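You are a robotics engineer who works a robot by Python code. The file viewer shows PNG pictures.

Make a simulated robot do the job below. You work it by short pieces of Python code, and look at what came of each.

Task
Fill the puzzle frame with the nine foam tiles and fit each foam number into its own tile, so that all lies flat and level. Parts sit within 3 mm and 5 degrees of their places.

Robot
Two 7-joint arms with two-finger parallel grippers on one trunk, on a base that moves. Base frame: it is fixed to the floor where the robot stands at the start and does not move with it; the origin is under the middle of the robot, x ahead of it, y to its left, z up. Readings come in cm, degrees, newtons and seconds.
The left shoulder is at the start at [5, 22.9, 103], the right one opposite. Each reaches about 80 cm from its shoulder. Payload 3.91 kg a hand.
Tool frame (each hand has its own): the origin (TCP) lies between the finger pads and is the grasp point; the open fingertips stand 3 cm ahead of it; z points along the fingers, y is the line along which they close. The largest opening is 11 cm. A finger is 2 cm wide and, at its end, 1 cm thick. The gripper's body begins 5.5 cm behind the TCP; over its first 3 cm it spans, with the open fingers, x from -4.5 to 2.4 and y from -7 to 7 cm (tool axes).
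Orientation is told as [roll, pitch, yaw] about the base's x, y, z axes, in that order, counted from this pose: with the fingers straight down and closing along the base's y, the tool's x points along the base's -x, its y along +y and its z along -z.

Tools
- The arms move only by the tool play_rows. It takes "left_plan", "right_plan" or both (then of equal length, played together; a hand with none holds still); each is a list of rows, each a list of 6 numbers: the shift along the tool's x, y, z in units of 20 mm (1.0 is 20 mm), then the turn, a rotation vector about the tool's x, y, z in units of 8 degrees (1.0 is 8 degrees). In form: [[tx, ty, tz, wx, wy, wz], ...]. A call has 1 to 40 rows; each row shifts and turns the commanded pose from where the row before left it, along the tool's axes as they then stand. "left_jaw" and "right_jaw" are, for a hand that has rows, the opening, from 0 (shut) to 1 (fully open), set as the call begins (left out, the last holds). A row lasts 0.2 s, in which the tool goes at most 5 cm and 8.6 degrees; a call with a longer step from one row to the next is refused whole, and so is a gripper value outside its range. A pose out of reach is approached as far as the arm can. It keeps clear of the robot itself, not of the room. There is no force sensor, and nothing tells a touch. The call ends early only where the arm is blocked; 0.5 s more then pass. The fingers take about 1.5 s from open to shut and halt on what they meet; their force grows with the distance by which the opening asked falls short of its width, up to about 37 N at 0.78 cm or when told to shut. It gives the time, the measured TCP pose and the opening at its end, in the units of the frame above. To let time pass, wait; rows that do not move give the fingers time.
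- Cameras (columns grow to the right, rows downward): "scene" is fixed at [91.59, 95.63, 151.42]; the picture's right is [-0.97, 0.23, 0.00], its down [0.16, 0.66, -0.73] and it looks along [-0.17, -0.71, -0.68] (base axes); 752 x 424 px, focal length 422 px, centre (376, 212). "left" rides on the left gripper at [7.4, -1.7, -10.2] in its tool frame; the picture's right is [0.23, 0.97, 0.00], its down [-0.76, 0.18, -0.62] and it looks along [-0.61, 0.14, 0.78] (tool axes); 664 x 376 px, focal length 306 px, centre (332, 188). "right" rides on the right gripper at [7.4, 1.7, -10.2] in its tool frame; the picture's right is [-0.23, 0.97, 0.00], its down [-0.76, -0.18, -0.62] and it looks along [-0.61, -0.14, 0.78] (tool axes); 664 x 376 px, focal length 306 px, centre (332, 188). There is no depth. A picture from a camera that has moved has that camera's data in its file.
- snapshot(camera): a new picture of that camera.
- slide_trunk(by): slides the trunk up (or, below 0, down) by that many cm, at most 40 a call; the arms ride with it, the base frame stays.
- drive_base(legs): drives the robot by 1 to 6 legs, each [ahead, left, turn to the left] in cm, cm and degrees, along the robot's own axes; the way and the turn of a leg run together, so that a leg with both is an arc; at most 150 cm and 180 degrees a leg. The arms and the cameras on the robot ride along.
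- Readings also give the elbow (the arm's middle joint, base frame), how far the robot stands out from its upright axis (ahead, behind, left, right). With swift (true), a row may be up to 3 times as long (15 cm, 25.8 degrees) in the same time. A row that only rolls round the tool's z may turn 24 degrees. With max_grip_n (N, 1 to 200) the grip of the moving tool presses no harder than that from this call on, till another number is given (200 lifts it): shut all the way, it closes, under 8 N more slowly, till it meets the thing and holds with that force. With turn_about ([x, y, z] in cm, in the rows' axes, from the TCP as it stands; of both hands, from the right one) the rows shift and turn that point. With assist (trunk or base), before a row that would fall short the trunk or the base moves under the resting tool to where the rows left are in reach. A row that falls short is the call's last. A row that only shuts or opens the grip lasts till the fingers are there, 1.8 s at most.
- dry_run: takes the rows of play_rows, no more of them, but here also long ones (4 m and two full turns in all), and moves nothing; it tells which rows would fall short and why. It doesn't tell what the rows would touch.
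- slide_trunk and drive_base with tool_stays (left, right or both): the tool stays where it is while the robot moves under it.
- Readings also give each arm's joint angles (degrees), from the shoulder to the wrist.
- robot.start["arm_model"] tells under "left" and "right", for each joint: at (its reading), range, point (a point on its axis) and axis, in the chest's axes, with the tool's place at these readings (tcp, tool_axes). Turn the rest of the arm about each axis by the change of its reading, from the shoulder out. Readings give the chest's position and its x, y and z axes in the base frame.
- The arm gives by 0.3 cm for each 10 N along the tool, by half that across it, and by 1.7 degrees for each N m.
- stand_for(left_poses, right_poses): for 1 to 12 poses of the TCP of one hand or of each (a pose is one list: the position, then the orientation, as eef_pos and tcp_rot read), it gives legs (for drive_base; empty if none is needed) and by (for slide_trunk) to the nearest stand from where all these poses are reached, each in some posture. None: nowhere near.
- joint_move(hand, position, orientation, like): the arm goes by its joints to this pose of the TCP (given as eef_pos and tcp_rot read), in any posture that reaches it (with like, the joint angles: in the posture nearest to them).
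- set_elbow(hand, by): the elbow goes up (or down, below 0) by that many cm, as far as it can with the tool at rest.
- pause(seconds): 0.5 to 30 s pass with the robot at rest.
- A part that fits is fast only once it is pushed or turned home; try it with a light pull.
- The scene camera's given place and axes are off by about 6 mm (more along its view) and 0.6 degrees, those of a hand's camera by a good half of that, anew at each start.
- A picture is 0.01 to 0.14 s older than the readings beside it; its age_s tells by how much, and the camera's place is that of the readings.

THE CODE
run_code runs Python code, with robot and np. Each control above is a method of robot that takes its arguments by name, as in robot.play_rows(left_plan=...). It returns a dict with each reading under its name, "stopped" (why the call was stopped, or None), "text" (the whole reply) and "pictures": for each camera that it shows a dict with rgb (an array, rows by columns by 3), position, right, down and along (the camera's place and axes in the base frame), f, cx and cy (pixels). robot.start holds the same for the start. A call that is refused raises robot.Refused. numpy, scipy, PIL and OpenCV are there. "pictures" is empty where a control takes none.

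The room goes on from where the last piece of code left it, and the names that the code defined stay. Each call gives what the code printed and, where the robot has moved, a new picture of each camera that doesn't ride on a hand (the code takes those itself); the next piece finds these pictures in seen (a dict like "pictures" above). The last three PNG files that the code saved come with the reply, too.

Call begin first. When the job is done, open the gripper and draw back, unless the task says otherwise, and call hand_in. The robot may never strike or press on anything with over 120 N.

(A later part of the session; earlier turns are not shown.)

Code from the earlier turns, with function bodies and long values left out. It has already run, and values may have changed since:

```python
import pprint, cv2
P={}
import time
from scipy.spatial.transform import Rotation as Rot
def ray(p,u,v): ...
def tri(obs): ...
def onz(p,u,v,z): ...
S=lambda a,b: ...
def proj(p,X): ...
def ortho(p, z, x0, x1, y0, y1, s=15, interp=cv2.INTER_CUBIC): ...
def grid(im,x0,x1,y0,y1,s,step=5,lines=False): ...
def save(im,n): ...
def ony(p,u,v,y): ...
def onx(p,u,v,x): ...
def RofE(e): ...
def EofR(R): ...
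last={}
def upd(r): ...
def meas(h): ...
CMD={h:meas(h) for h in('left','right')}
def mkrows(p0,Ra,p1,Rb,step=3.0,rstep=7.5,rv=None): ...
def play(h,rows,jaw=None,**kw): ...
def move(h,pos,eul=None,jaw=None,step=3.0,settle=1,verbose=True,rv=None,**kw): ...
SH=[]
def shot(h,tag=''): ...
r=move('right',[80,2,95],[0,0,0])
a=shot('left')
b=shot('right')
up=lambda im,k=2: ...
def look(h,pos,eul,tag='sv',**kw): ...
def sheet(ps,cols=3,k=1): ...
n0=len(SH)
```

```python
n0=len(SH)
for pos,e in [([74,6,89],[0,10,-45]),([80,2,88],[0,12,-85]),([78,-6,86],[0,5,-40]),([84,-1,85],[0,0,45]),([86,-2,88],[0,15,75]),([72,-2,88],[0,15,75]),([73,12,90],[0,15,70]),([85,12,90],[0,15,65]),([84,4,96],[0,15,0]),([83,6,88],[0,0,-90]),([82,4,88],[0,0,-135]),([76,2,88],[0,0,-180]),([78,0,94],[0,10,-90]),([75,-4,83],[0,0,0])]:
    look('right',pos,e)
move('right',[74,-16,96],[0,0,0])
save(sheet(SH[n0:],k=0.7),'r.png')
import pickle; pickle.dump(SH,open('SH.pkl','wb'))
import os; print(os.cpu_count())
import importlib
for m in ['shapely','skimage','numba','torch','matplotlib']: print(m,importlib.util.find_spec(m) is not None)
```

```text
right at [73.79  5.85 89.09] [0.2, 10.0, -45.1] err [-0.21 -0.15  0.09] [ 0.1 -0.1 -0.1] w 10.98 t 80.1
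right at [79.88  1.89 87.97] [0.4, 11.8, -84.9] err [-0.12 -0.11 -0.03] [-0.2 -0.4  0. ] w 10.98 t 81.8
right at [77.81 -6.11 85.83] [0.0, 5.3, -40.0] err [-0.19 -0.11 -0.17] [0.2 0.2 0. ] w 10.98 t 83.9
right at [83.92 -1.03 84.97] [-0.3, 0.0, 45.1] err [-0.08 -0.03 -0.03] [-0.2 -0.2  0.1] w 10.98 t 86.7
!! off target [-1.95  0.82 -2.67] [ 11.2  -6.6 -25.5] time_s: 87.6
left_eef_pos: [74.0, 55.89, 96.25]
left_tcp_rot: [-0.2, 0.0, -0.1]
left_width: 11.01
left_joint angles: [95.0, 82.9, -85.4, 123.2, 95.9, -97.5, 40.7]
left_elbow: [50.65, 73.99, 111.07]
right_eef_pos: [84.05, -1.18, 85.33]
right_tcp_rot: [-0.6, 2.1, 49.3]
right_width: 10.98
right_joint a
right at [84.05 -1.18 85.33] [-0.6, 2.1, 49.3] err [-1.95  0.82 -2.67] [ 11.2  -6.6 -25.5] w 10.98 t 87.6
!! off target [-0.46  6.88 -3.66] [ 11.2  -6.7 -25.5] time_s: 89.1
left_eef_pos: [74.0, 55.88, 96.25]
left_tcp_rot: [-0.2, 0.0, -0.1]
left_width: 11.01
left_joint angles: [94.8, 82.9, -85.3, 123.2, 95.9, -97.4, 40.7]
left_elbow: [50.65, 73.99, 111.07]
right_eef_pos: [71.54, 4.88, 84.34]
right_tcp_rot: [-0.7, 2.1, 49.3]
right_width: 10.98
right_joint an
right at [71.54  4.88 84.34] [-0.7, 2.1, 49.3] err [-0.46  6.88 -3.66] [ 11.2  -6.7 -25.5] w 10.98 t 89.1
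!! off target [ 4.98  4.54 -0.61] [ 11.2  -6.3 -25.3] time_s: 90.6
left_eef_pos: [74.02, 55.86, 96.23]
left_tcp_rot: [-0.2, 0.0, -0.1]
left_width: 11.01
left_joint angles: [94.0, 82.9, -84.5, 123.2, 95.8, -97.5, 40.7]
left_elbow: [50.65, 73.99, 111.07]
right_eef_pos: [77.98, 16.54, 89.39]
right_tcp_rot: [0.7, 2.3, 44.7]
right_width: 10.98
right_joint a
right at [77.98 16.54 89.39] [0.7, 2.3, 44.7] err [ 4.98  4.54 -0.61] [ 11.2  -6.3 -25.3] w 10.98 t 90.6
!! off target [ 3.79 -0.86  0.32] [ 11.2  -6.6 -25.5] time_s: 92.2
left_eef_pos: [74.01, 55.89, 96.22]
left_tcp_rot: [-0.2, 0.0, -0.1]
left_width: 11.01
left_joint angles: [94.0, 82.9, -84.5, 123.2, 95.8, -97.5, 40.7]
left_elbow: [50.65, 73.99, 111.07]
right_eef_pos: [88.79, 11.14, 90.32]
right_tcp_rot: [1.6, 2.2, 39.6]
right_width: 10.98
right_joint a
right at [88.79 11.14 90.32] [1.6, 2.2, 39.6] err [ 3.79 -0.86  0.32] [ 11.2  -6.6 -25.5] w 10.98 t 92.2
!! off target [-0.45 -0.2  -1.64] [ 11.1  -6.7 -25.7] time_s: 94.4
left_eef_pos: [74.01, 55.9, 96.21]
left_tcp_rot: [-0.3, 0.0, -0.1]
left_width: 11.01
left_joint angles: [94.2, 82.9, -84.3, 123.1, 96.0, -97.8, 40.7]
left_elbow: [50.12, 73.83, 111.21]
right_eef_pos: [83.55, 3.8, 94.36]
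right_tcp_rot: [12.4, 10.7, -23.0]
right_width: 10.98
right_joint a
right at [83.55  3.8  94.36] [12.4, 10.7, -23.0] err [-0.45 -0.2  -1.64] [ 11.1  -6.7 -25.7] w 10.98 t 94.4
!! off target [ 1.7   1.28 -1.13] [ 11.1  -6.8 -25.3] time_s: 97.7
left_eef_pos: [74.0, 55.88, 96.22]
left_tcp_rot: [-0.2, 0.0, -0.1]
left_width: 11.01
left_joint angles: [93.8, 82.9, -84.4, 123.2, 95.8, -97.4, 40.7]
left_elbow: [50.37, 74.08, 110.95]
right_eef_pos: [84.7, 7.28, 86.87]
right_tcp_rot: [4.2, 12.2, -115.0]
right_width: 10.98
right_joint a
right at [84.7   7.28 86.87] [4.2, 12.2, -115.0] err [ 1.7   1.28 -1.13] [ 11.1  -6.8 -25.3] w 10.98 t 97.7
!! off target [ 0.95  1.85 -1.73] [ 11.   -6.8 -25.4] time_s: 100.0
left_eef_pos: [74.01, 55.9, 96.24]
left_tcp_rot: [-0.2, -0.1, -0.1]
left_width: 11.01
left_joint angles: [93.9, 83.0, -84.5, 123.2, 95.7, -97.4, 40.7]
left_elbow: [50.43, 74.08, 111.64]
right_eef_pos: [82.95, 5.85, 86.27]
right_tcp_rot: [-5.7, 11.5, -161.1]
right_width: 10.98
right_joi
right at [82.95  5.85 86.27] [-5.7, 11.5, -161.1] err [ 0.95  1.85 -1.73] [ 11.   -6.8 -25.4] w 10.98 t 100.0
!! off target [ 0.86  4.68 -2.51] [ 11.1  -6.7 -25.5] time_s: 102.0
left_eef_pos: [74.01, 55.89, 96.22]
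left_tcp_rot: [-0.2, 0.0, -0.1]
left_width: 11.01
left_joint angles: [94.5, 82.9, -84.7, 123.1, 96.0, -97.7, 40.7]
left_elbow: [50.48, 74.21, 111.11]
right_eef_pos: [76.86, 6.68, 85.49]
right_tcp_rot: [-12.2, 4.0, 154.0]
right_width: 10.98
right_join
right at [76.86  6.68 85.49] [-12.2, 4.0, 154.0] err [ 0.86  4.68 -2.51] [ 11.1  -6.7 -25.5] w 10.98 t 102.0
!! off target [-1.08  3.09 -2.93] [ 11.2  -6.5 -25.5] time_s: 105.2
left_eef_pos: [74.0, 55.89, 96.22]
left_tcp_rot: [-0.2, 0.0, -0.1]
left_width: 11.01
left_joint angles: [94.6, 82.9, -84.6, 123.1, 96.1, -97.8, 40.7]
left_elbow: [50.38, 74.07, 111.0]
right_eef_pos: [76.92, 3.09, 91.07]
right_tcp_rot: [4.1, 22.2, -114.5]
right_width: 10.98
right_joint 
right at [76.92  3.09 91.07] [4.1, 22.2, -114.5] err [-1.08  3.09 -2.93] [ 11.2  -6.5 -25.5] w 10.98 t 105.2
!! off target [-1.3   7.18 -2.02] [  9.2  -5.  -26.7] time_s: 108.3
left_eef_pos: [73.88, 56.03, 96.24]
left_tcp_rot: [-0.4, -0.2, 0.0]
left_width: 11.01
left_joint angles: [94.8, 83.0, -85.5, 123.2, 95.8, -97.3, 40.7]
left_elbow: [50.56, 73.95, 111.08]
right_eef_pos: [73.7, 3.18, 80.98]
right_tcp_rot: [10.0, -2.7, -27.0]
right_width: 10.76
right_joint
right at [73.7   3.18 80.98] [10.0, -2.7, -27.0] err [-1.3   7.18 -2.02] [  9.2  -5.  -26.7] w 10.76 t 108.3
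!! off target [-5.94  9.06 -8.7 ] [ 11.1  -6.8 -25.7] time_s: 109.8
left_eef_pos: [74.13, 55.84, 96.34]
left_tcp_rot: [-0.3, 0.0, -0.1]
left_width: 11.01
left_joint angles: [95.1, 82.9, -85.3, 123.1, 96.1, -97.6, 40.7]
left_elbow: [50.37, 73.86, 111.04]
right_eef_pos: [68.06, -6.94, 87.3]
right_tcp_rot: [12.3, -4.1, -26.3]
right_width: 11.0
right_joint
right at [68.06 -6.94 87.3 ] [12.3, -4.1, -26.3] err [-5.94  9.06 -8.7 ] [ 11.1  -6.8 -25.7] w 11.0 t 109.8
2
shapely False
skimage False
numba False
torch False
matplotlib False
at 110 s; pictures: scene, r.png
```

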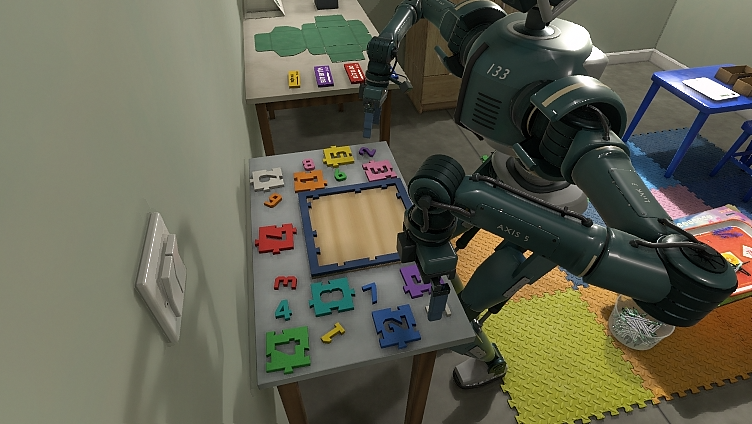

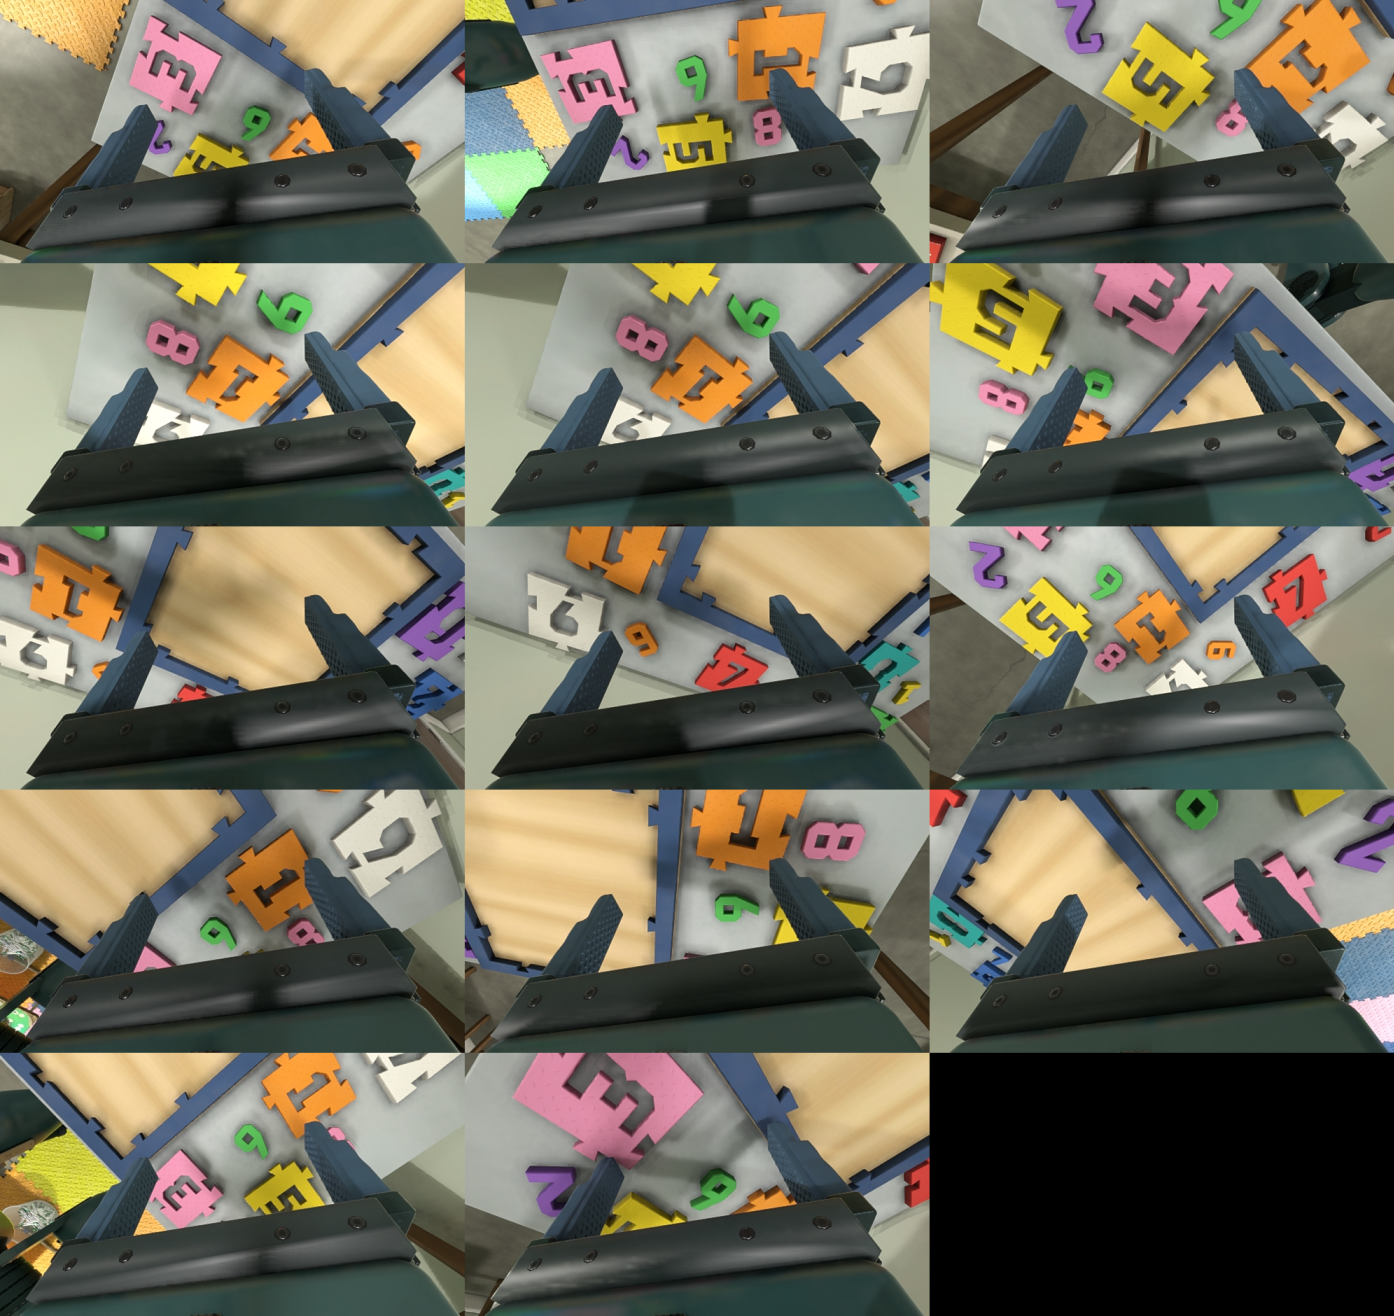

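```python
def resync(h): CMD[h]=meas(h)
def move(h,pos,eul=None,jaw=None,step=3.0,settle=1,verbose=True,rv=None,tol=0.7,rtol=2.0,check=True,**kw):
    p0,Ra=CMD[h]; p1=np.array(pos,float)
    Rb=Ra if eul is None else (eul if np.shape(eul)==(3,3) else RofE(eul))
    rows=mkrows(p0,Ra,p1,Rb,step,rv=rv)+[[0.]*6]*settle
    if len(rows)>40: raise RuntimeError('too many rows')
    r=play(h,rows,jaw,**kw)
    CMD[h]=(p1,Rb)
    pm,Rm=meas(h); e=pm-p1; er=np.degrees(Rot.from_matrix(Rm@Rb.T).as_rotvec())
    if r.get('stopped') or np.linalg.norm(e)>tol or np.linalg.norm(er)>rtol:
        print('!! off target',e.round(2),er.round(1),r['text']); 
        resync(h); raise RuntimeError('off target')
    if verbose: print(h,'at',pm,last[h+'_tcp_rot'],'err',e.round(2),er.round(1),'w',last[h+'_width'],'t',last['time_s'])
    return r
def dry(h,pos,eul,rv=None):
    p0,Ra=CMD[h]; Rb=eul if np.shape(eul)==(3,3) else RofE(eul)
    rows=mkrows(p0,Ra,np.array(pos,float),Rb,rv=rv)
    return robot.dry_run(**{h+'_plan':rows})
resync('right')
move('right',[70,-8,93])
print(dry('right',[74,-18,96],[0,0,0]))
move('right',[74,-18,96],[0,0,0])
print(dry('right',[86,-2,88],[0,15,75]))
sc=shot('scene')
a=ortho(P['scene'],77,58,108,-18,40,14);b=ortho(sc,77,58,108,-18,40,14)
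save(np.hstack([a,b]),'o.png')
d=np.abs(a.astype(int)-b).astype(np.uint8); save(np.clip(d.astype(int)*3,0,255).astype(np.uint8),'d.png')
```

```text
right at [70.15 -8.   92.76] [12.2, -3.6, -26.2] err [ 0.15  0.   -0.24] [0.1 0.5 0.1] w 11.0 t 110.8
{'stopped': None, 'text': 'every row is in reach', 'every row is in reach': '', 'pictures': {}}
right at [ 74.21 -17.97  95.76] [0.1, 0.7, 0.1] err [ 0.21  0.03 -0.24] [0.1 0.7 0.1] w 11.0 t 112.0
{'stopped': None, 'text': 'right hand would fall short: row 7, 8, 9, 10, 11 (row 7: joint 7 at its end (1 is at the shoulder); short by 1.4 cm and 5.0 degrees; another posture of the arm reaches the last pose; with assist the robot looks for a place from which the rows are in reach)', 'right hand would fall short': 'row 7, 8, 9, 10, 11 (row 7: joint 7 at its end (1 is at the shoulder); short by 1.4 cm and 5.0 degrees; another posture of the arm reaches the last pose; with assist the robot looks for a place from which the rows are in reach)', 'pictures': {}}
at 112 s; pictures: scene, o.png, d.png
```

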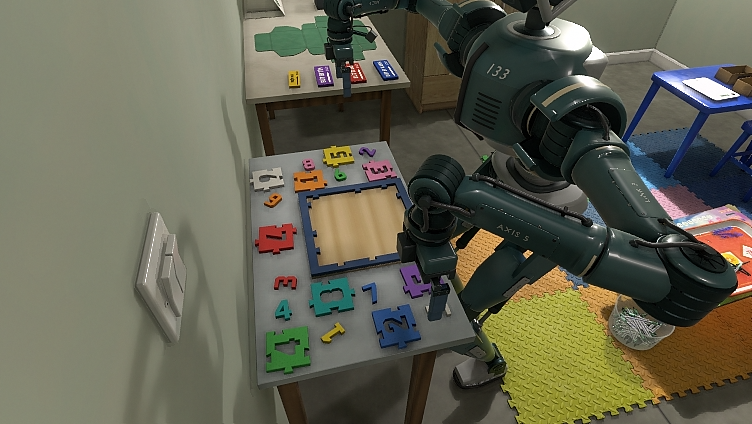

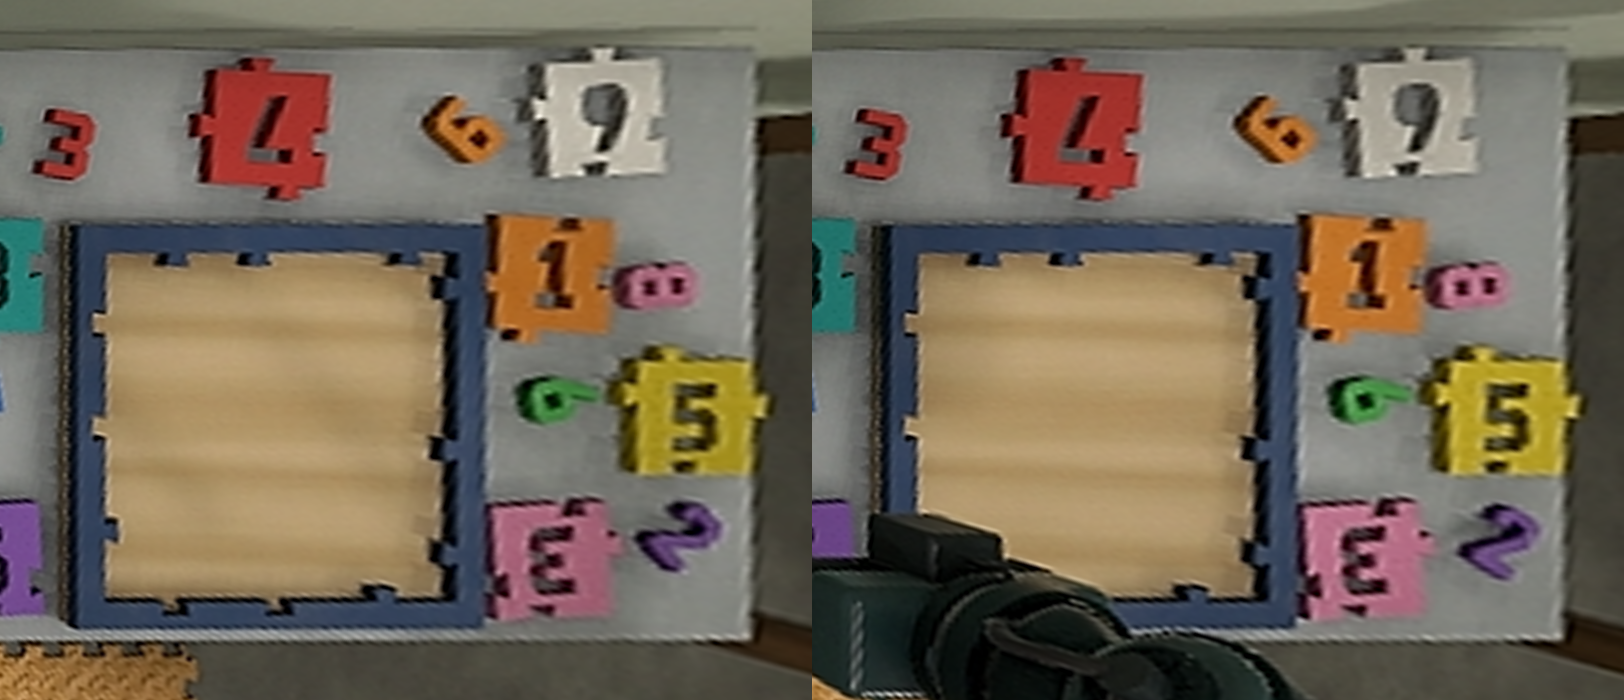

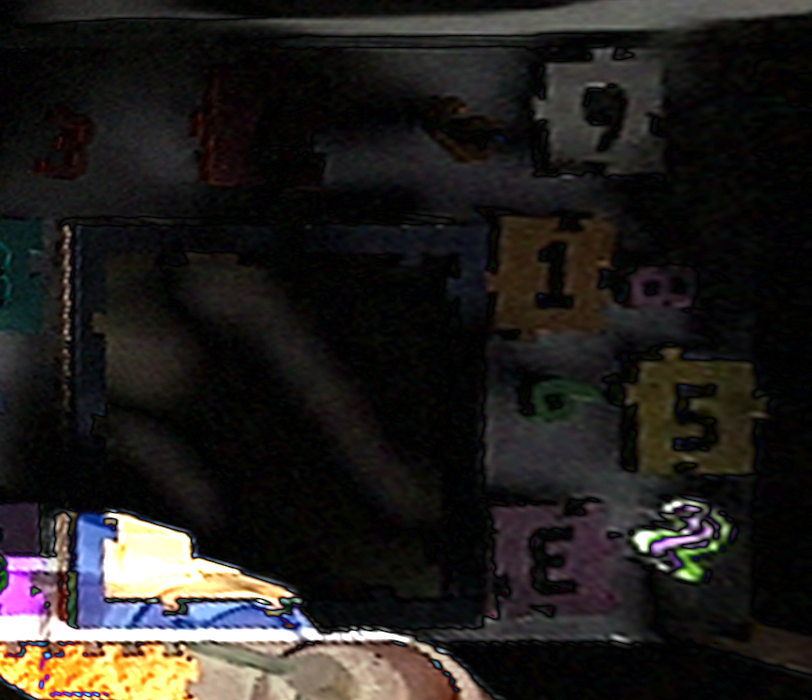

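```python
HS={h:[p for p in SH if p['h']==h] for h in('left','right')}
med={h:np.median(np.stack([p['rgb'] for p in HS[h]]),0).astype(np.uint8) for h in HS}
def ticks(im,k,step=50,u0=0,v0=0):
    im=im.copy()
    for u in range(int(np.ceil(u0/step)*step),int(u0+im.shape[1]/k),step): cv2.line(im,(int((u-u0+.5)*k),0),(int((u-u0+.5)*k),8),(255,0,0),1);cv2.putText(im,str(u),(int((u-u0)*k)-10,22),0,.45,(255,0,0),1)
    for v in range(int(np.ceil(v0/step)*step),int(v0+im.shape[0]/k),step): cv2.line(im,(0,int((v-v0+.5)*k)),(8,int((v-v0+.5)*k)),(255,0,0),1);cv2.putText(im,str(v),(10,int((v-v0)*k)+4),0,.45,(255,0,0),1)
    return im
g=lambda im:(255*(im/255.)**0.7).astype(np.uint8)
save(ticks(up(g(med['left']),2),2),'l.png');save(ticks(up(g(med['right']),2),2),'r.png')
for h in HS:
    o=[]
    for p in HS[h]:
        pm,Rm=p['meas'];C=np.stack([p['right'],p['down'],p['along']],1)
        o.append(np.r_[Rm.T@(p['position']-pm),(Rm.T@C).T.ravel()])
    o=np.array(o);print(h,o.mean(0).round(4),o.std(0).round(4))
```

```text
left [  7.42    -1.7905 -10.1358   0.227    0.9739  -0.      -0.7615   0.1774
  -0.6234  -0.6071   0.1415   0.7819] [0.106  0.0996 0.0942 0.0011 0.0002 0.0012 0.0008 0.0014 0.0011 0.001
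 0.001  0.0008]
right [ 7.36240e+00  1.68630e+00 -1.01567e+01 -2.27800e-01  9.73700e-01
  3.00000e-04 -7.61700e-01 -1.78000e-01 -6.23000e-01 -6.06500e-01
 -1.42200e-01  7.82200e-01] [0.0899 0.0907 0.0877 0.0015 0.0003 0.0018 0.0008 0.0017 0.0009 0.001
 0.0016 0.0007]
at 112 s; pictures: l.png, r.png
```

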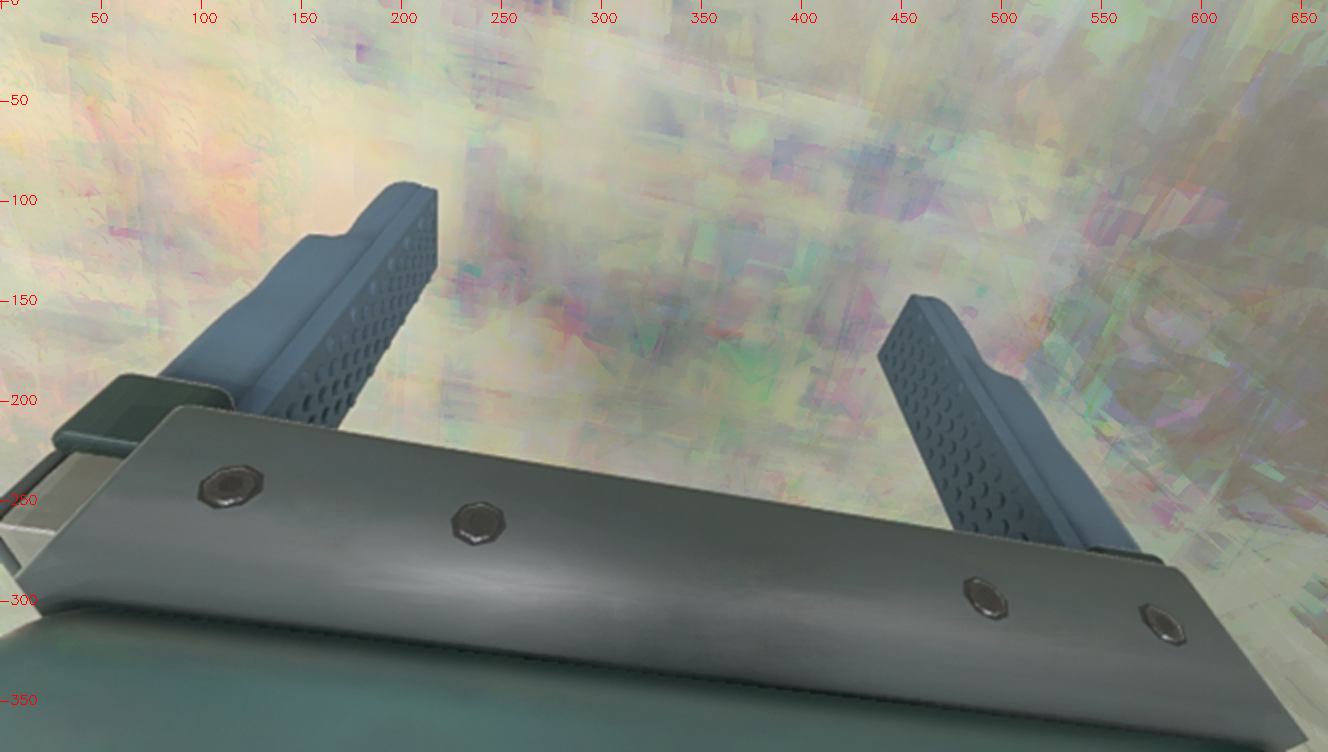

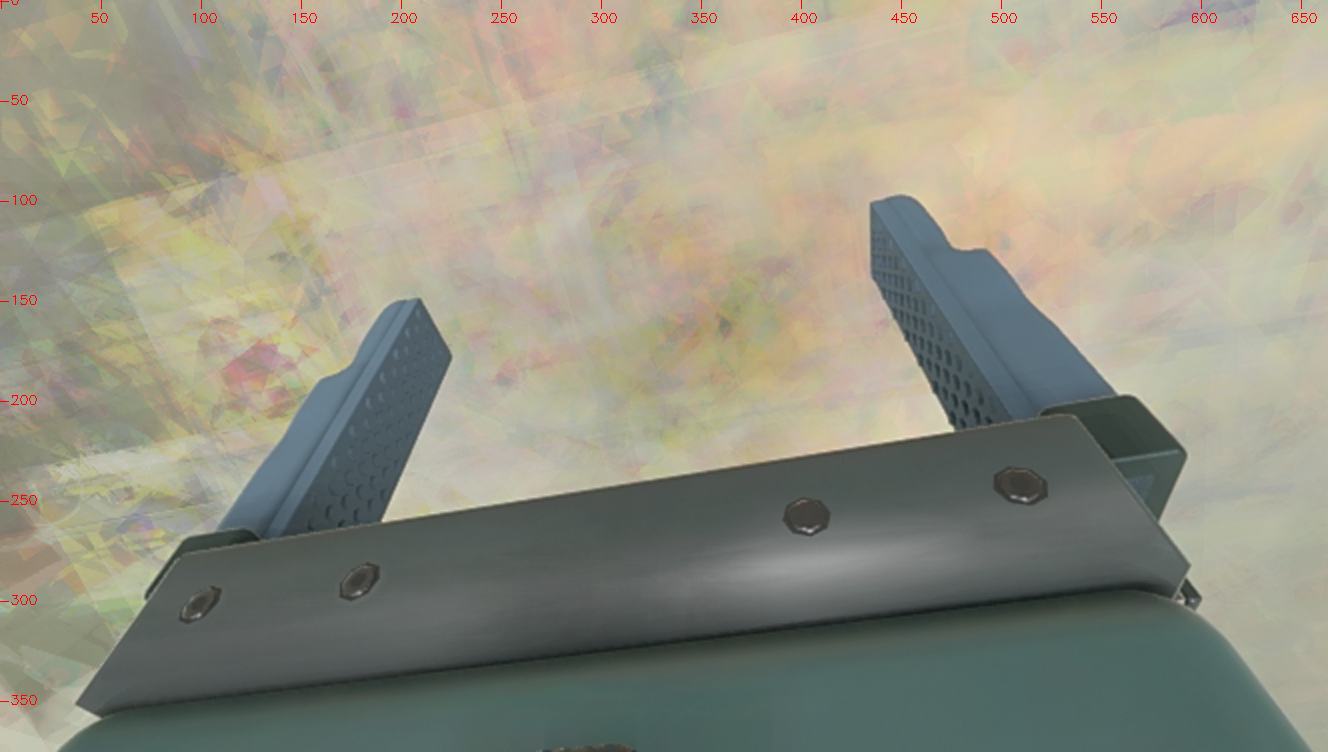

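```python
def pmask(polys,d=5):
    m=np.zeros((376,664),np.uint8)
    for q in polys: cv2.fillPoly(m,[np.array(q,np.int32)],1)
    return cv2.dilate(m,np.ones((d,d),np.uint8))
BODY={'left':[(0,250),(26,217),(60,186),(110,193),(118,205),(545,272),(578,277),(592,284),(664,376),(0,376)],
      'right':[(0,376),(36,351),(72,294),(90,268),(125,264),(130,268),(520,204),(566,197),(594,226),(600,300),(664,376)]}
FOPEN={'left':[[(80,187),(132,140),(150,117),(172,116),(194,92),(203,90),(219,94),(219,133),(168,215),(118,208)],[(438,177),(455,146),(470,150),(492,183),(510,189),(568,276),(476,266)]],
       'right':[[(107,266),(158,189),(172,183),(196,150),(210,148),(226,178),(191,261),(130,270)],[(434,100),(452,96),(460,101),(476,123),(494,124),(558,198),(476,216),(434,138)]]}
MOPEN={h:1-pmask([BODY[h]]+FOPEN[h],7) for h in BODY}
# nominal mounts
MN={}
for h in HS:
    o=[];Cs=[]
    for p in HS[h]:
        pm,Rm=p['meas'];C=np.stack([p['right'],p['down'],p['along']],1)
        o.append(Rm.T@(p['position']-pm));Cs.append(Rm.T@C)
    MN[h]=(np.mean(o,0),Rot.from_matrix(Cs).mean().as_matrix())
MN['left']=(np.array([7.39,-1.73,-10.15]),MN['left'][1]);MN['right']=(np.array([7.39,1.73,-10.15]),MN['right'][1])
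def camC(p):
    C=np.stack([p['right'],p['down'],p['along']],1);U,_,V=np.linalg.svd(C);return U@V
def picpose(p):
    t,C=MN[p['h']];R=camC(p)@C.T;return p['position']-R@t,R
for h in HS:
    ps=[p for p in HS[h] if np.linalg.norm(p['meas'][0]-p['cmd'][0])<.7]
    a=np.array([picpose(p)[0]-p['cmd'][0] for p in ps]);b=np.array([p['meas'][0]-p['cmd'][0] for p in ps])
    print(h,'pic-cmd',a.mean(0).round(3),a.std(0).round(3),'meas-cmd',b.mean(0).round(3),b.std(0).round(3))
BX=(58,108,-18,60);s=12
ORT=[]
VS=[p for p in SH if p['h']!='scene']
for p in VS:
    o=ortho(p,77,*BX,s); q=dict(p);m=MOPEN[p['h']].copy();m[:3]=0;m[:,:3]=0;m[:,-3:]=0;q['rgb']=m;mm=ortho(q,77,*BX,s,cv2.INTER_NEAREST)
    ORT.append((o,mm))
acc=sum(o*m[...,None].astype(float) for o,m in ORT)/np.maximum(1,sum(m.astype(float) for o,m in ORT))[...,None]
save(grid(up(acc.astype(np.uint8),1.5),*BX,s*1.5),'o.png')
```

```text
left pic-cmd [ 0.005 -0.173  0.164] [0.08  0.085 0.09 ] meas-cmd [ 0.048 -0.081  0.176] [0.099 0.093 0.103]
right pic-cmd [-0.085 -0.108 -0.098] [0.071 0.123 0.092] meas-cmd [-0.116 -0.043 -0.099] [0.08  0.136 0.12 ]
at 112 s; pictures: o.png
```

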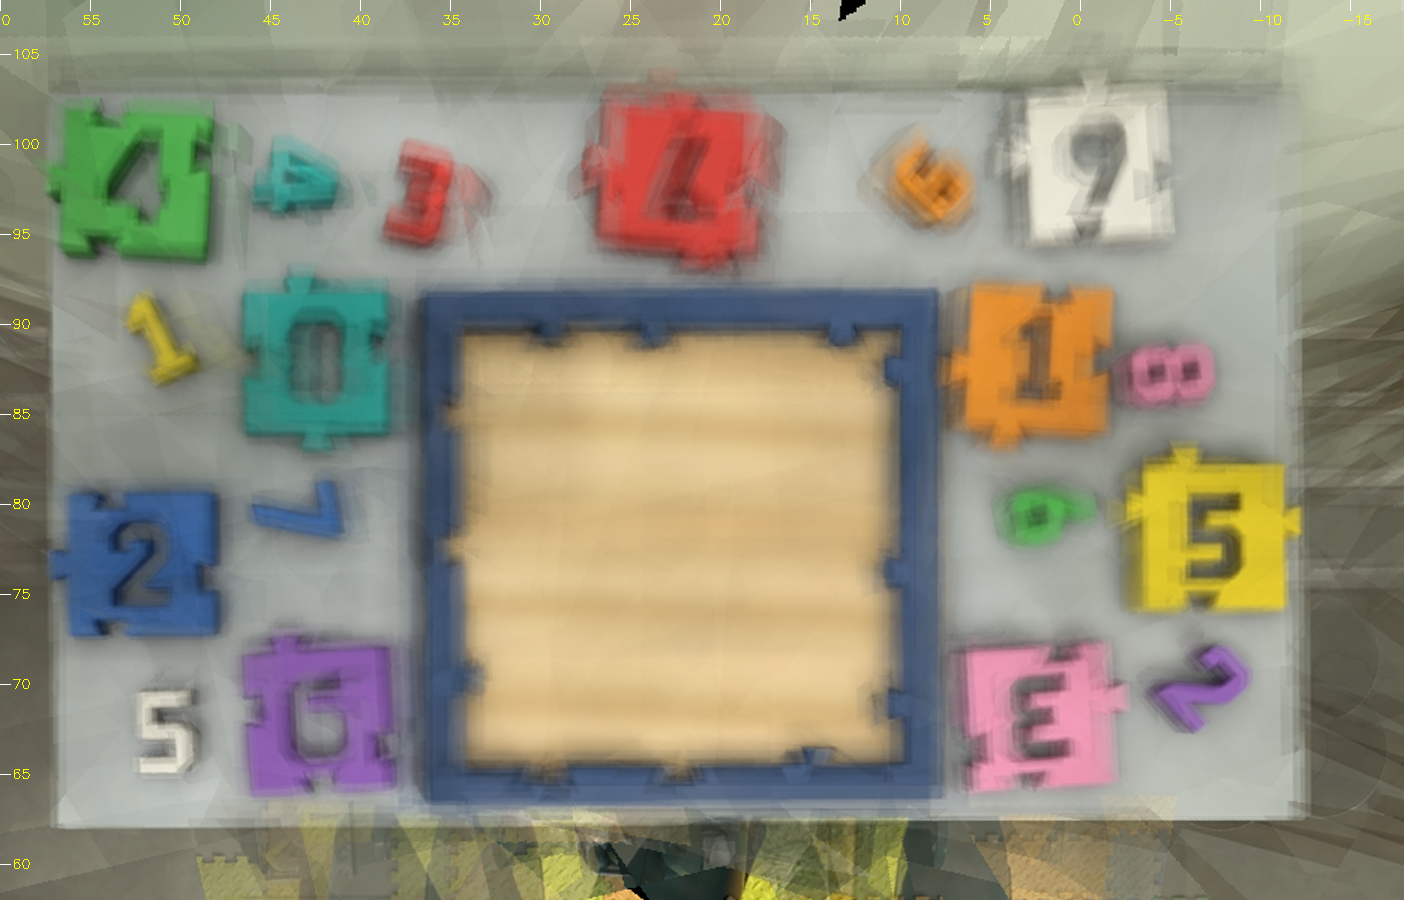

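```python
from scipy.optimize import least_squares
import scipy.sparse as sp, scipy.sparse.linalg as spl
t0=time.time()
def o2w(c,r,z,BX=BX,s=s): return np.array([BX[1]-(r+.5)/s,BX[3]-(c+.5)/s,z])
def build_tracks(VS,ORT,zz,hw=8,sr=13,thr=.88):
    tracks=[]
    ers=[cv2.erode(m,np.ones((2*hw+3,)*2,np.uint8),borderValue=0) for o,m in ORT]
    for i,(o,m) in enumerate(ORT):
        mm=ers[i].copy(); mm[:int((BX[1]-102)*s)]=0; mm[int((BX[1]-63)*s):]=0; mm[:,:int((BX[3]-56)*s)]=0; mm[:,int((BX[3]+11)*s):]=0
        e=sum(cv2.cornerMinEigenVal(o[...,c].astype(np.float32),9) for c in range(3))
        e=e*mm; mx=cv2.dilate(e,np.ones((15,15)))
        rr,cc=np.nonzero((e==mx)&(e>0.08*e.max())&(e>0)); order=np.argsort(-e[rr,cc])[:45]
        for r,c in zip(rr[order],cc[order]):
            X=o2w(c,r,zz)
            if np.linalg.norm(X-VS[i]['position'])>32: continue
            T=o[r-hw:r+hw+1,c-hw:c+hw+1]; tr=[(i,proj(VS[i],X)[0])]
            for j,(o2,m2) in enumerate(ORT):
                if j==i or not ers[j][r,c] or np.linalg.norm(X-VS[j]['position'])>32: continue
                W=o2[r-hw-sr:r+hw+sr+1,c-hw-sr:c+hw+sr+1]
                if W.shape[:2]!=(2*(hw+sr)+1,)*2: continue
                M=cv2.matchTemplate(W,T,cv2.TM_CCOEFF_NORMED);_,v,_,(a,b)=cv2.minMaxLoc(M)
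                if v<thr or min(a,b)==0 or max(a,b)==2*sr or not ers[j][r+b-sr,c+a-sr]: continue
                da=.5*(M[b,a-1]-M[b,a+1])/(M[b,a-1]+M[b,a+1]-2*v-1e-9);db=.5*(M[b-1,a]-M[b+1,a])/(M[b-1,a]+M[b+1,a]-2*v-1e-9)
                tr.append((j,proj(VS[j],o2w(c+a+da-sr,r+b+db-sr,zz))[0]))
            if len(tr)>=4: tracks.append((X,tr))
    return tracks
tracks=build_tracks(VS,ORT,77);print(len(tracks),sum(len(t[1]) for t in tracks),time.time()-t0)
def skew(v):
    S=np.zeros(v.shape[:-1]+(3,3));S[...,0,1]=-v[...,2];S[...,0,2]=v[...,1];S[...,1,0]=v[...,2];S[...,1,2]=-v[...,0];S[...,2,0]=-v[...,1];S[...,2,1]=v[...,0];return S
# camera: pos = p0 + C0@(dt_h+dt_v), C = C0@exp(w_h+w_v)
def ba(VS,tracks,sp_t=.07,sp_r=.0015,it=12):
    nv=len(VS);hi=np.array([p['h']=='right' for p in VS]).astype(int)
    P0=np.array([p['position'] for p in VS]);C0=np.array([camC(p) for p in VS])
    X=np.array([t[0] for t in tracks]);vi=np.array([o[0] for t in tracks for o in t[1]]);uv=np.array([o[1] for t in tracks for o in t[1]]);pi=np.array([k for k,t in enumerate(tracks) for o in t[1]])
    H=np.zeros((2,6));V=np.zeros((nv,6));f=306.5;n=len(vi)
    for k in range(it):
        D=H[hi]+V;pos=P0+np.einsum('nij,nj->ni',C0,D[:,:3]);C=C0@Rot.from_rotvec(D[:,3:]).as_matrix()
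        Y=np.einsum('nji,nj->ni',C[vi],X[pi]-pos[vi]);r=np.c_[332+f*Y[:,0]/Y[:,2],188+f*Y[:,1]/Y[:,2]]-uv
        e=np.linalg.norm(r,axis=1);c=max(.7,4*.7**k);w=1/np.sqrt(1+(e/c)**2)/1.0
        Jp=np.zeros((n,2,3));Jp[:,0,0]=Jp[:,1,1]=f/Y[:,2];Jp[:,:,2]=-f*Y[:,:2]/Y[:,2:]**2;Jp*=w[:,None,None]
        Jc=np.concatenate([-Jp,Jp@skew(Y)],2);Jx=Jp@C[vi].transpose(0,2,1)
        cols=np.c_[hi[vi][:,None]*6+np.arange(6),12+vi[:,None]*6+np.arange(6),12+nv*6+pi[:,None]*3+np.arange(3)]
        J=sp.csr_matrix((np.concatenate([Jc,Jc,Jx],2).ravel(),(np.repeat(np.arange(2*n),15),np.repeat(cols,2,0).ravel())),shape=(2*n,12+nv*6+X.size))
        pr=np.r_[np.tile([1/.5]*3+[1/.01]*3,2),np.tile([1/sp_t]*3+[1/sp_r]*3,nv),np.tile([0,0,1/3],len(X))]**2
        x0=np.r_[H.ravel(),V.ravel(),(X-[0,0,77]).ravel()]
        d=spl.spsolve((J.T@J+sp.diags(pr+1e-6)).tocsc(),-J.T@(r*w[:,None]).ravel()-pr*x0)
        H+=d[:12].reshape(2,6);V+=d[12:12+nv*6].reshape(nv,6);X+=d[12+nv*6:].reshape(-1,3)
    print('med err',np.median(e),np.percentile(e,90));return H,V,X
H,V,X=ba(VS,tracks)
print(H[:,:3].round(3),np.degrees(H[:,3:]).round(3));print(V[:,:3].std(0),np.degrees(V[:,3:].std(0)))
fr=(X[:,1]>7.5)&(X[:,1]<36.8)&(X[:,0]<92.3)
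print('frame z',np.percentile(X[fr,2],[10,25,50,75,90]),'parts z',np.percentile(X[~fr,2],[10,25,50,75,90]),time.time()-t0)
```

```text
877 5715 9.956501960754395
med err 0.2434938846879144 0.6970555602949613
[[-0.217  0.178  0.355]
 [ 0.462 -0.062 -0.385]] [[ 0.247 -0.186 -0.387]
 [-0.347  0.43  -0.021]]
[0.04860904 0.04628669 0.05741974] [0.02889147 0.03945414 0.04297606]
frame z [77.30769882 77.38634671 77.43970634 77.56194613 77.68048437] parts z [76.78260496 76.88319477 76.9320365  76.96591102 76.98490291] 16.09658694267273
at 112 s; pictures: none, as the robot has not moved
```

```python
def setcam(p,D):
    C0=camC(p);q=dict(p);q['position']=p['position']+C0@D[:3];C=C0@Rot.from_rotvec(D[3:]).as_matrix()
    q['right'],q['down'],q['along']=C.T;return q
VC=[setcam(p,H[int(p['h']=='right')]+V[i]) for i,p in enumerate(VS)]
def vmask(p):
    m=MOPEN[p['h']].copy();m[:2]=0;m[:,:2]=0;m[:,-2:]=0;return m
def stack(views,z,box,s,maxd=30):
    out=[]
    c=np.array([(box[0]+box[1])/2,(box[2]+box[3])/2,z])
    for p in views:
        if np.linalg.norm(p['position']-c)>maxd: continue
        q=dict(p);q['rgb']=vmask(p);m=ortho(q,z,*box,s,cv2.INTER_NEAREST)
        if m.mean()<.15: continue
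        o=ortho(p,z,*box,s).astype(np.float32);o[m==0]=np.nan;out.append(o)
    return np.array(out)
TC={'T4':(98,52.3),'T8':(88,42.5),'T2':(76.7,52),'T6':(68,42.2),'T7':(98.3,22.3),'T9':(98.7,-1),'T1':(88,2.3),'T5':(78.2,-7.2),'T3':(68.2,2.3)}
NC={'N4':(98.2,43.6),'N3':(97.2,36.7),'N1':(89,51.2),'N7':(79.6,43.4),'N5':(67.4,50.8),'N6':(98,8.3),'N8':(87.2,-4.8),'N9':(79.4,1.9),'N2':(69.8,-6.8)}
import warnings; warnings.filterwarnings('ignore')
ims=[];FU={}
for k,(x,y) in TC.items():
    box=(x-6,x+6,y-6,y+6);st=stack(VC,76.96,box,40);FU[k]=(box,st)
    ims.append(grid(np.nan_to_num(np.nanmedian(st,0)).astype(np.uint8),*box,40,step=2))
save(sheet(ims),'o.png')
ims=[]
for k,(x,y) in NC.items():
    box=(x-4,x+4,y-4,y+4);st=stack(VC,76.96,box,40);FU[k]=(box,st)
    ims.append(grid(np.nan_to_num(np.nanmedian(st,0)).astype(np.uint8),*box,40,step=2))
save(sheet(ims),'n.png')
box=(61,95,5,39);st=stack(VC,77.4,box,30,35);FU['F']=(box,st)
save(grid(np.nan_to_num(np.nanmedian(st,0)).astype(np.uint8),*box,30,step=2),'f.png')
```

```text
at 112 s; pictures: o.png, n.png, f.png
```

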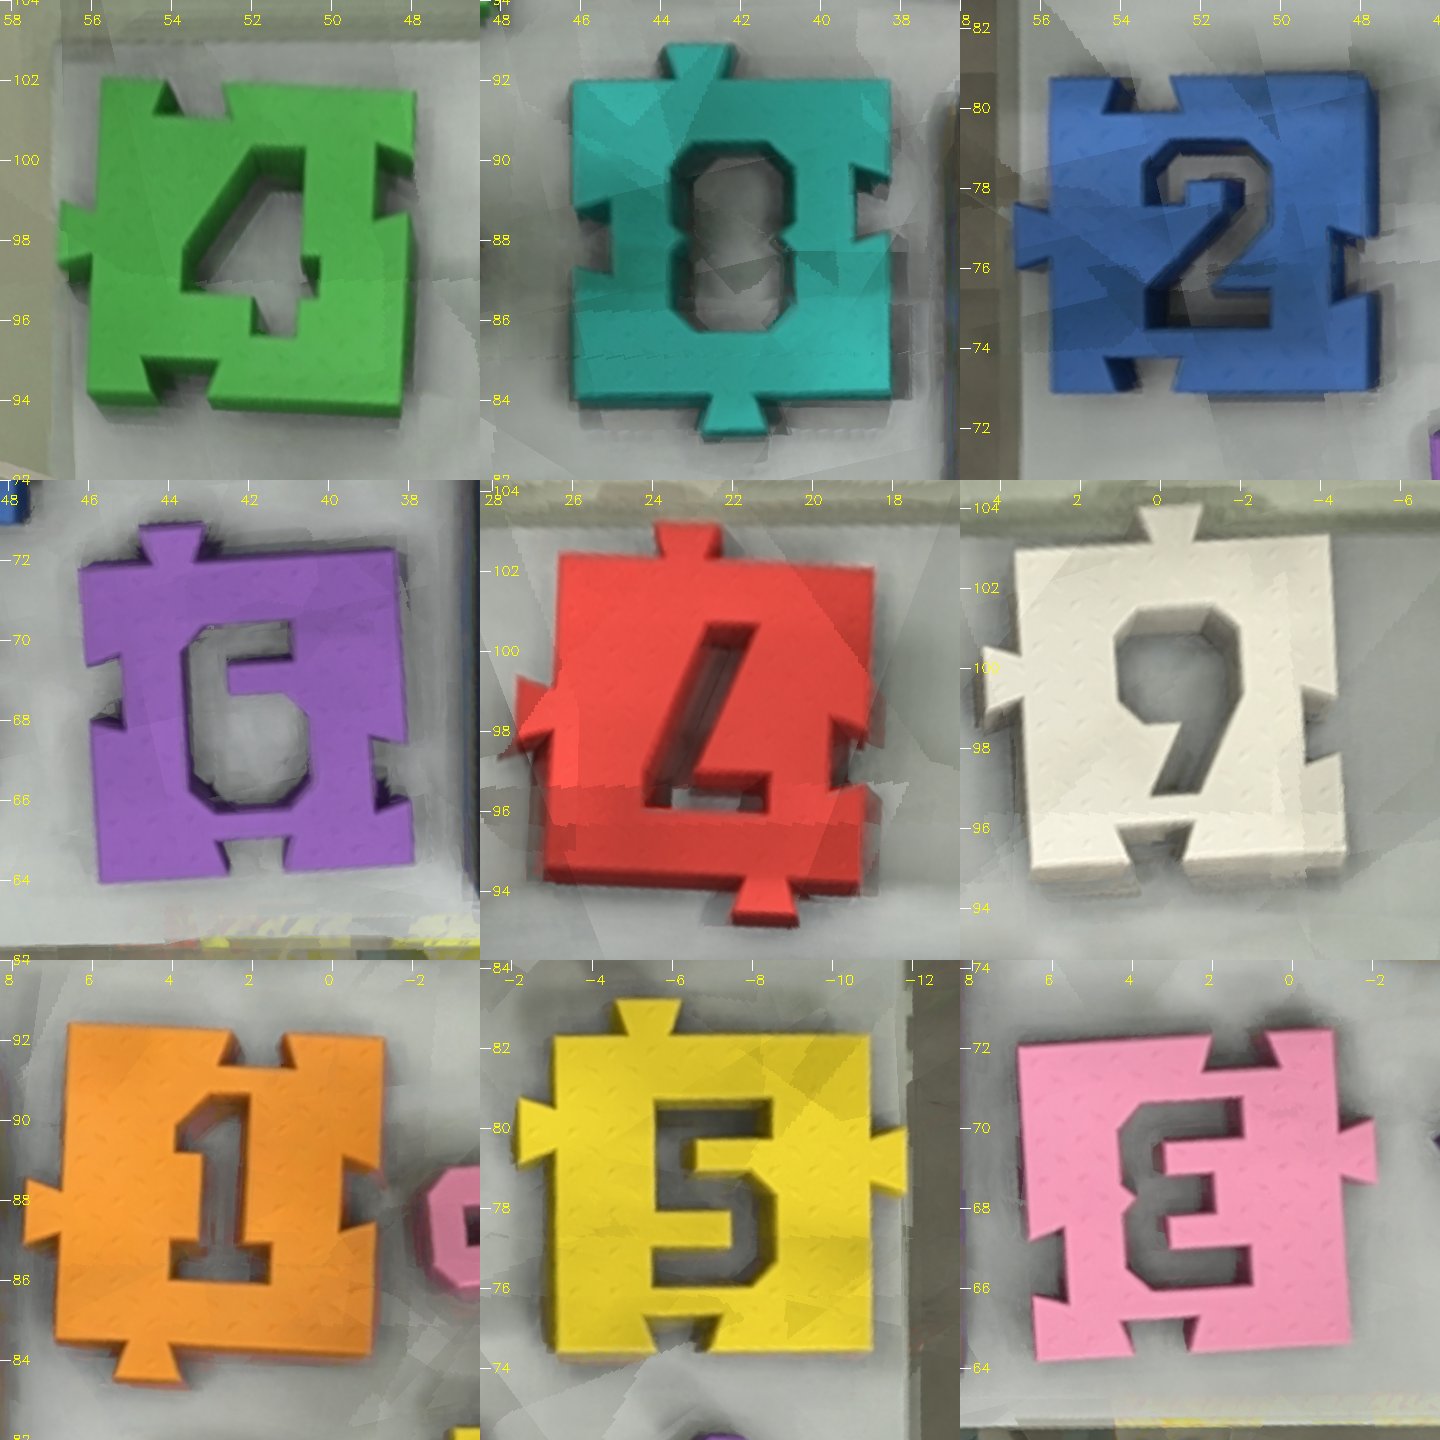

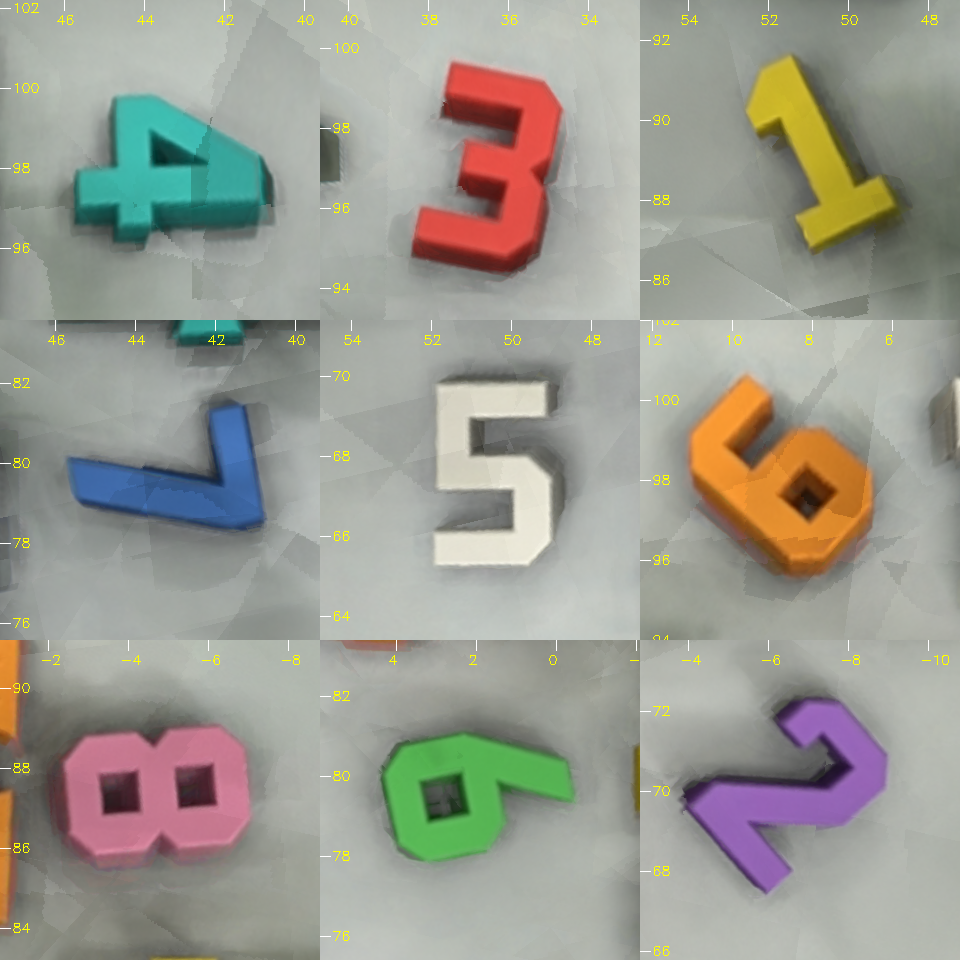

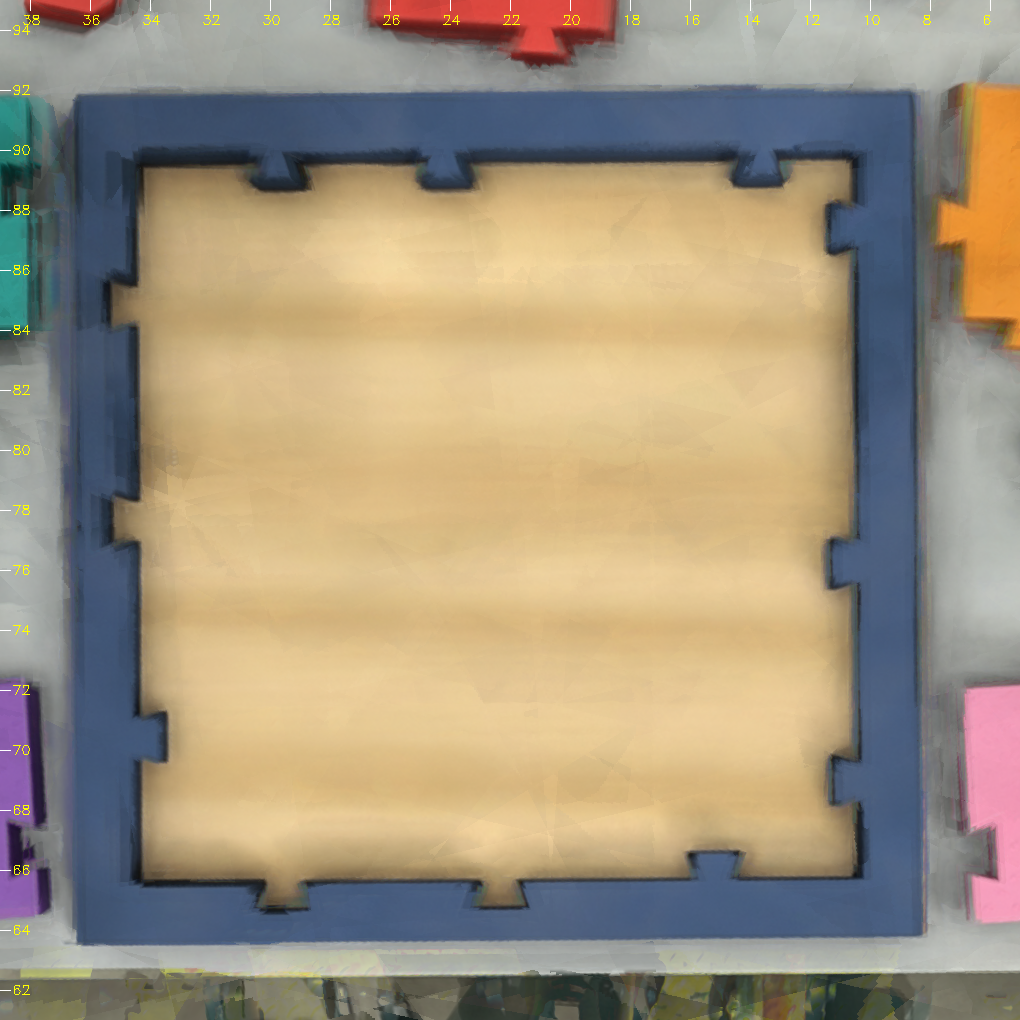

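```python
cor={'T4':[(104,78),(414,93),(400,405),(90,392)],'T8':[(573,80),(890,80),(890,395),(575,398)],'T2':[(1050,78),(1365,73),(1368,388),(1052,392)],
'T6':[(80,570),(395,548),(414,862),(100,882)],'T7':[(559,553),(874,568),(858,882),(545,868)],'T9':[(1015,550),(1330,535),(1345,850),(1031,866)],
'T1':[(70,1023),(385,1037),(370,1352),(55,1338)],'T5':[(554,1036),(870,1035),(872,1350),(556,1352)],'T3':[(1018,1046),(1333,1030),(1351,1343),(1036,1360)]}
def Rz(a): a=np.radians(a);return np.array([[np.cos(a),-np.sin(a),0],[np.sin(a),np.cos(a),0],[0,0,1]])
PO={}
for n,k in enumerate(TC):
    c=np.array(cor[k],float)-[480*(n%3),480*(n//3)];w=np.c_[TC[k][0]+6-c[:,1]/40,TC[k][1]+6-c[:,0]/40]
    f=(w[0]+w[1]-w[2]-w[3]);l=(w[0]+w[3]-w[1]-w[2]);d=f+np.array([l[1],-l[0]])
    PO[k]=(np.r_[w.mean(0),76.96],np.degrees(np.arctan2(d[1],d[0]))+(180 if k in('T3','T7') else 0))
    print(k,PO[k])
def lortho(p,t,R,hx,hy,s,img=None,interp=cv2.INTER_CUBIC):
    xx=hx-(np.arange(int(2*hx*s))+.5)/s;yy=hy-(np.arange(int(2*hy*s))+.5)/s
    X=np.stack(np.broadcast_arrays(xx[:,None],yy[None,:],0.),-1)@R.T+t
    uv,a=proj(p,X);uv[a<=0]=-100
    return cv2.remap(p['rgb'] if img is None else img,uv[...,0].astype(np.float32),uv[...,1].astype(np.float32),interp)
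def lfuse(views,t,R,hx,hy,s,maxd=27):
    out=[]
    for p in views:
        if np.linalg.norm(p['position']-t)>maxd: continue
        m=lortho(p,t,R,hx,hy,s,vmask(p),cv2.INTER_NEAREST)
        if m.mean()<.5: continue
        o=lortho(p,t,R,hx,hy,s).astype(np.float32);o[m==0]=np.nan;out.append(o)
    return np.nan_to_num(np.nanmedian(out,0)).astype(np.uint8)
ims=[]
for i in range(1,10):
    t,a=PO['T%d'%i];ims.append(lfuse(VC,t,Rz(a),3,2,100))
save(sheet(ims[:6]),'o.png');save(sheet(ims[6:]),'n.png')
```

```text
T4 (array([97.95, 52.  , 76.96]), np.float64(-2.5733594631768333))
T8 (array([88.04375, 42.2    , 76.96   ]), np.float64(0.2264643523411586))
T2 (array([76.88125, 51.78125, 76.96   ]), np.float64(0.6365935759634761))
T6 (array([68.1125 , 42.01875, 76.96   ]), np.float64(3.692852589453847))
T7 (array([98.35625, 22.575  , 76.96   ]), np.float64(177.3126716138991))
T9 (array([99.19375, -0.50625, 76.96   ]), np.float64(2.8170439977512065))
T1 (array([88.3125,  2.8   , 76.96  ]), np.float64(-2.6355643038327714))
T5 (array([78.36875, -7.025  , 76.96   ]), np.float64(0.3175505542413646))
T3 (array([68.33125,  2.6875 , 76.96   ]), np.float64(183.14196113693623))
at 112 s; pictures: o.png, n.png
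```

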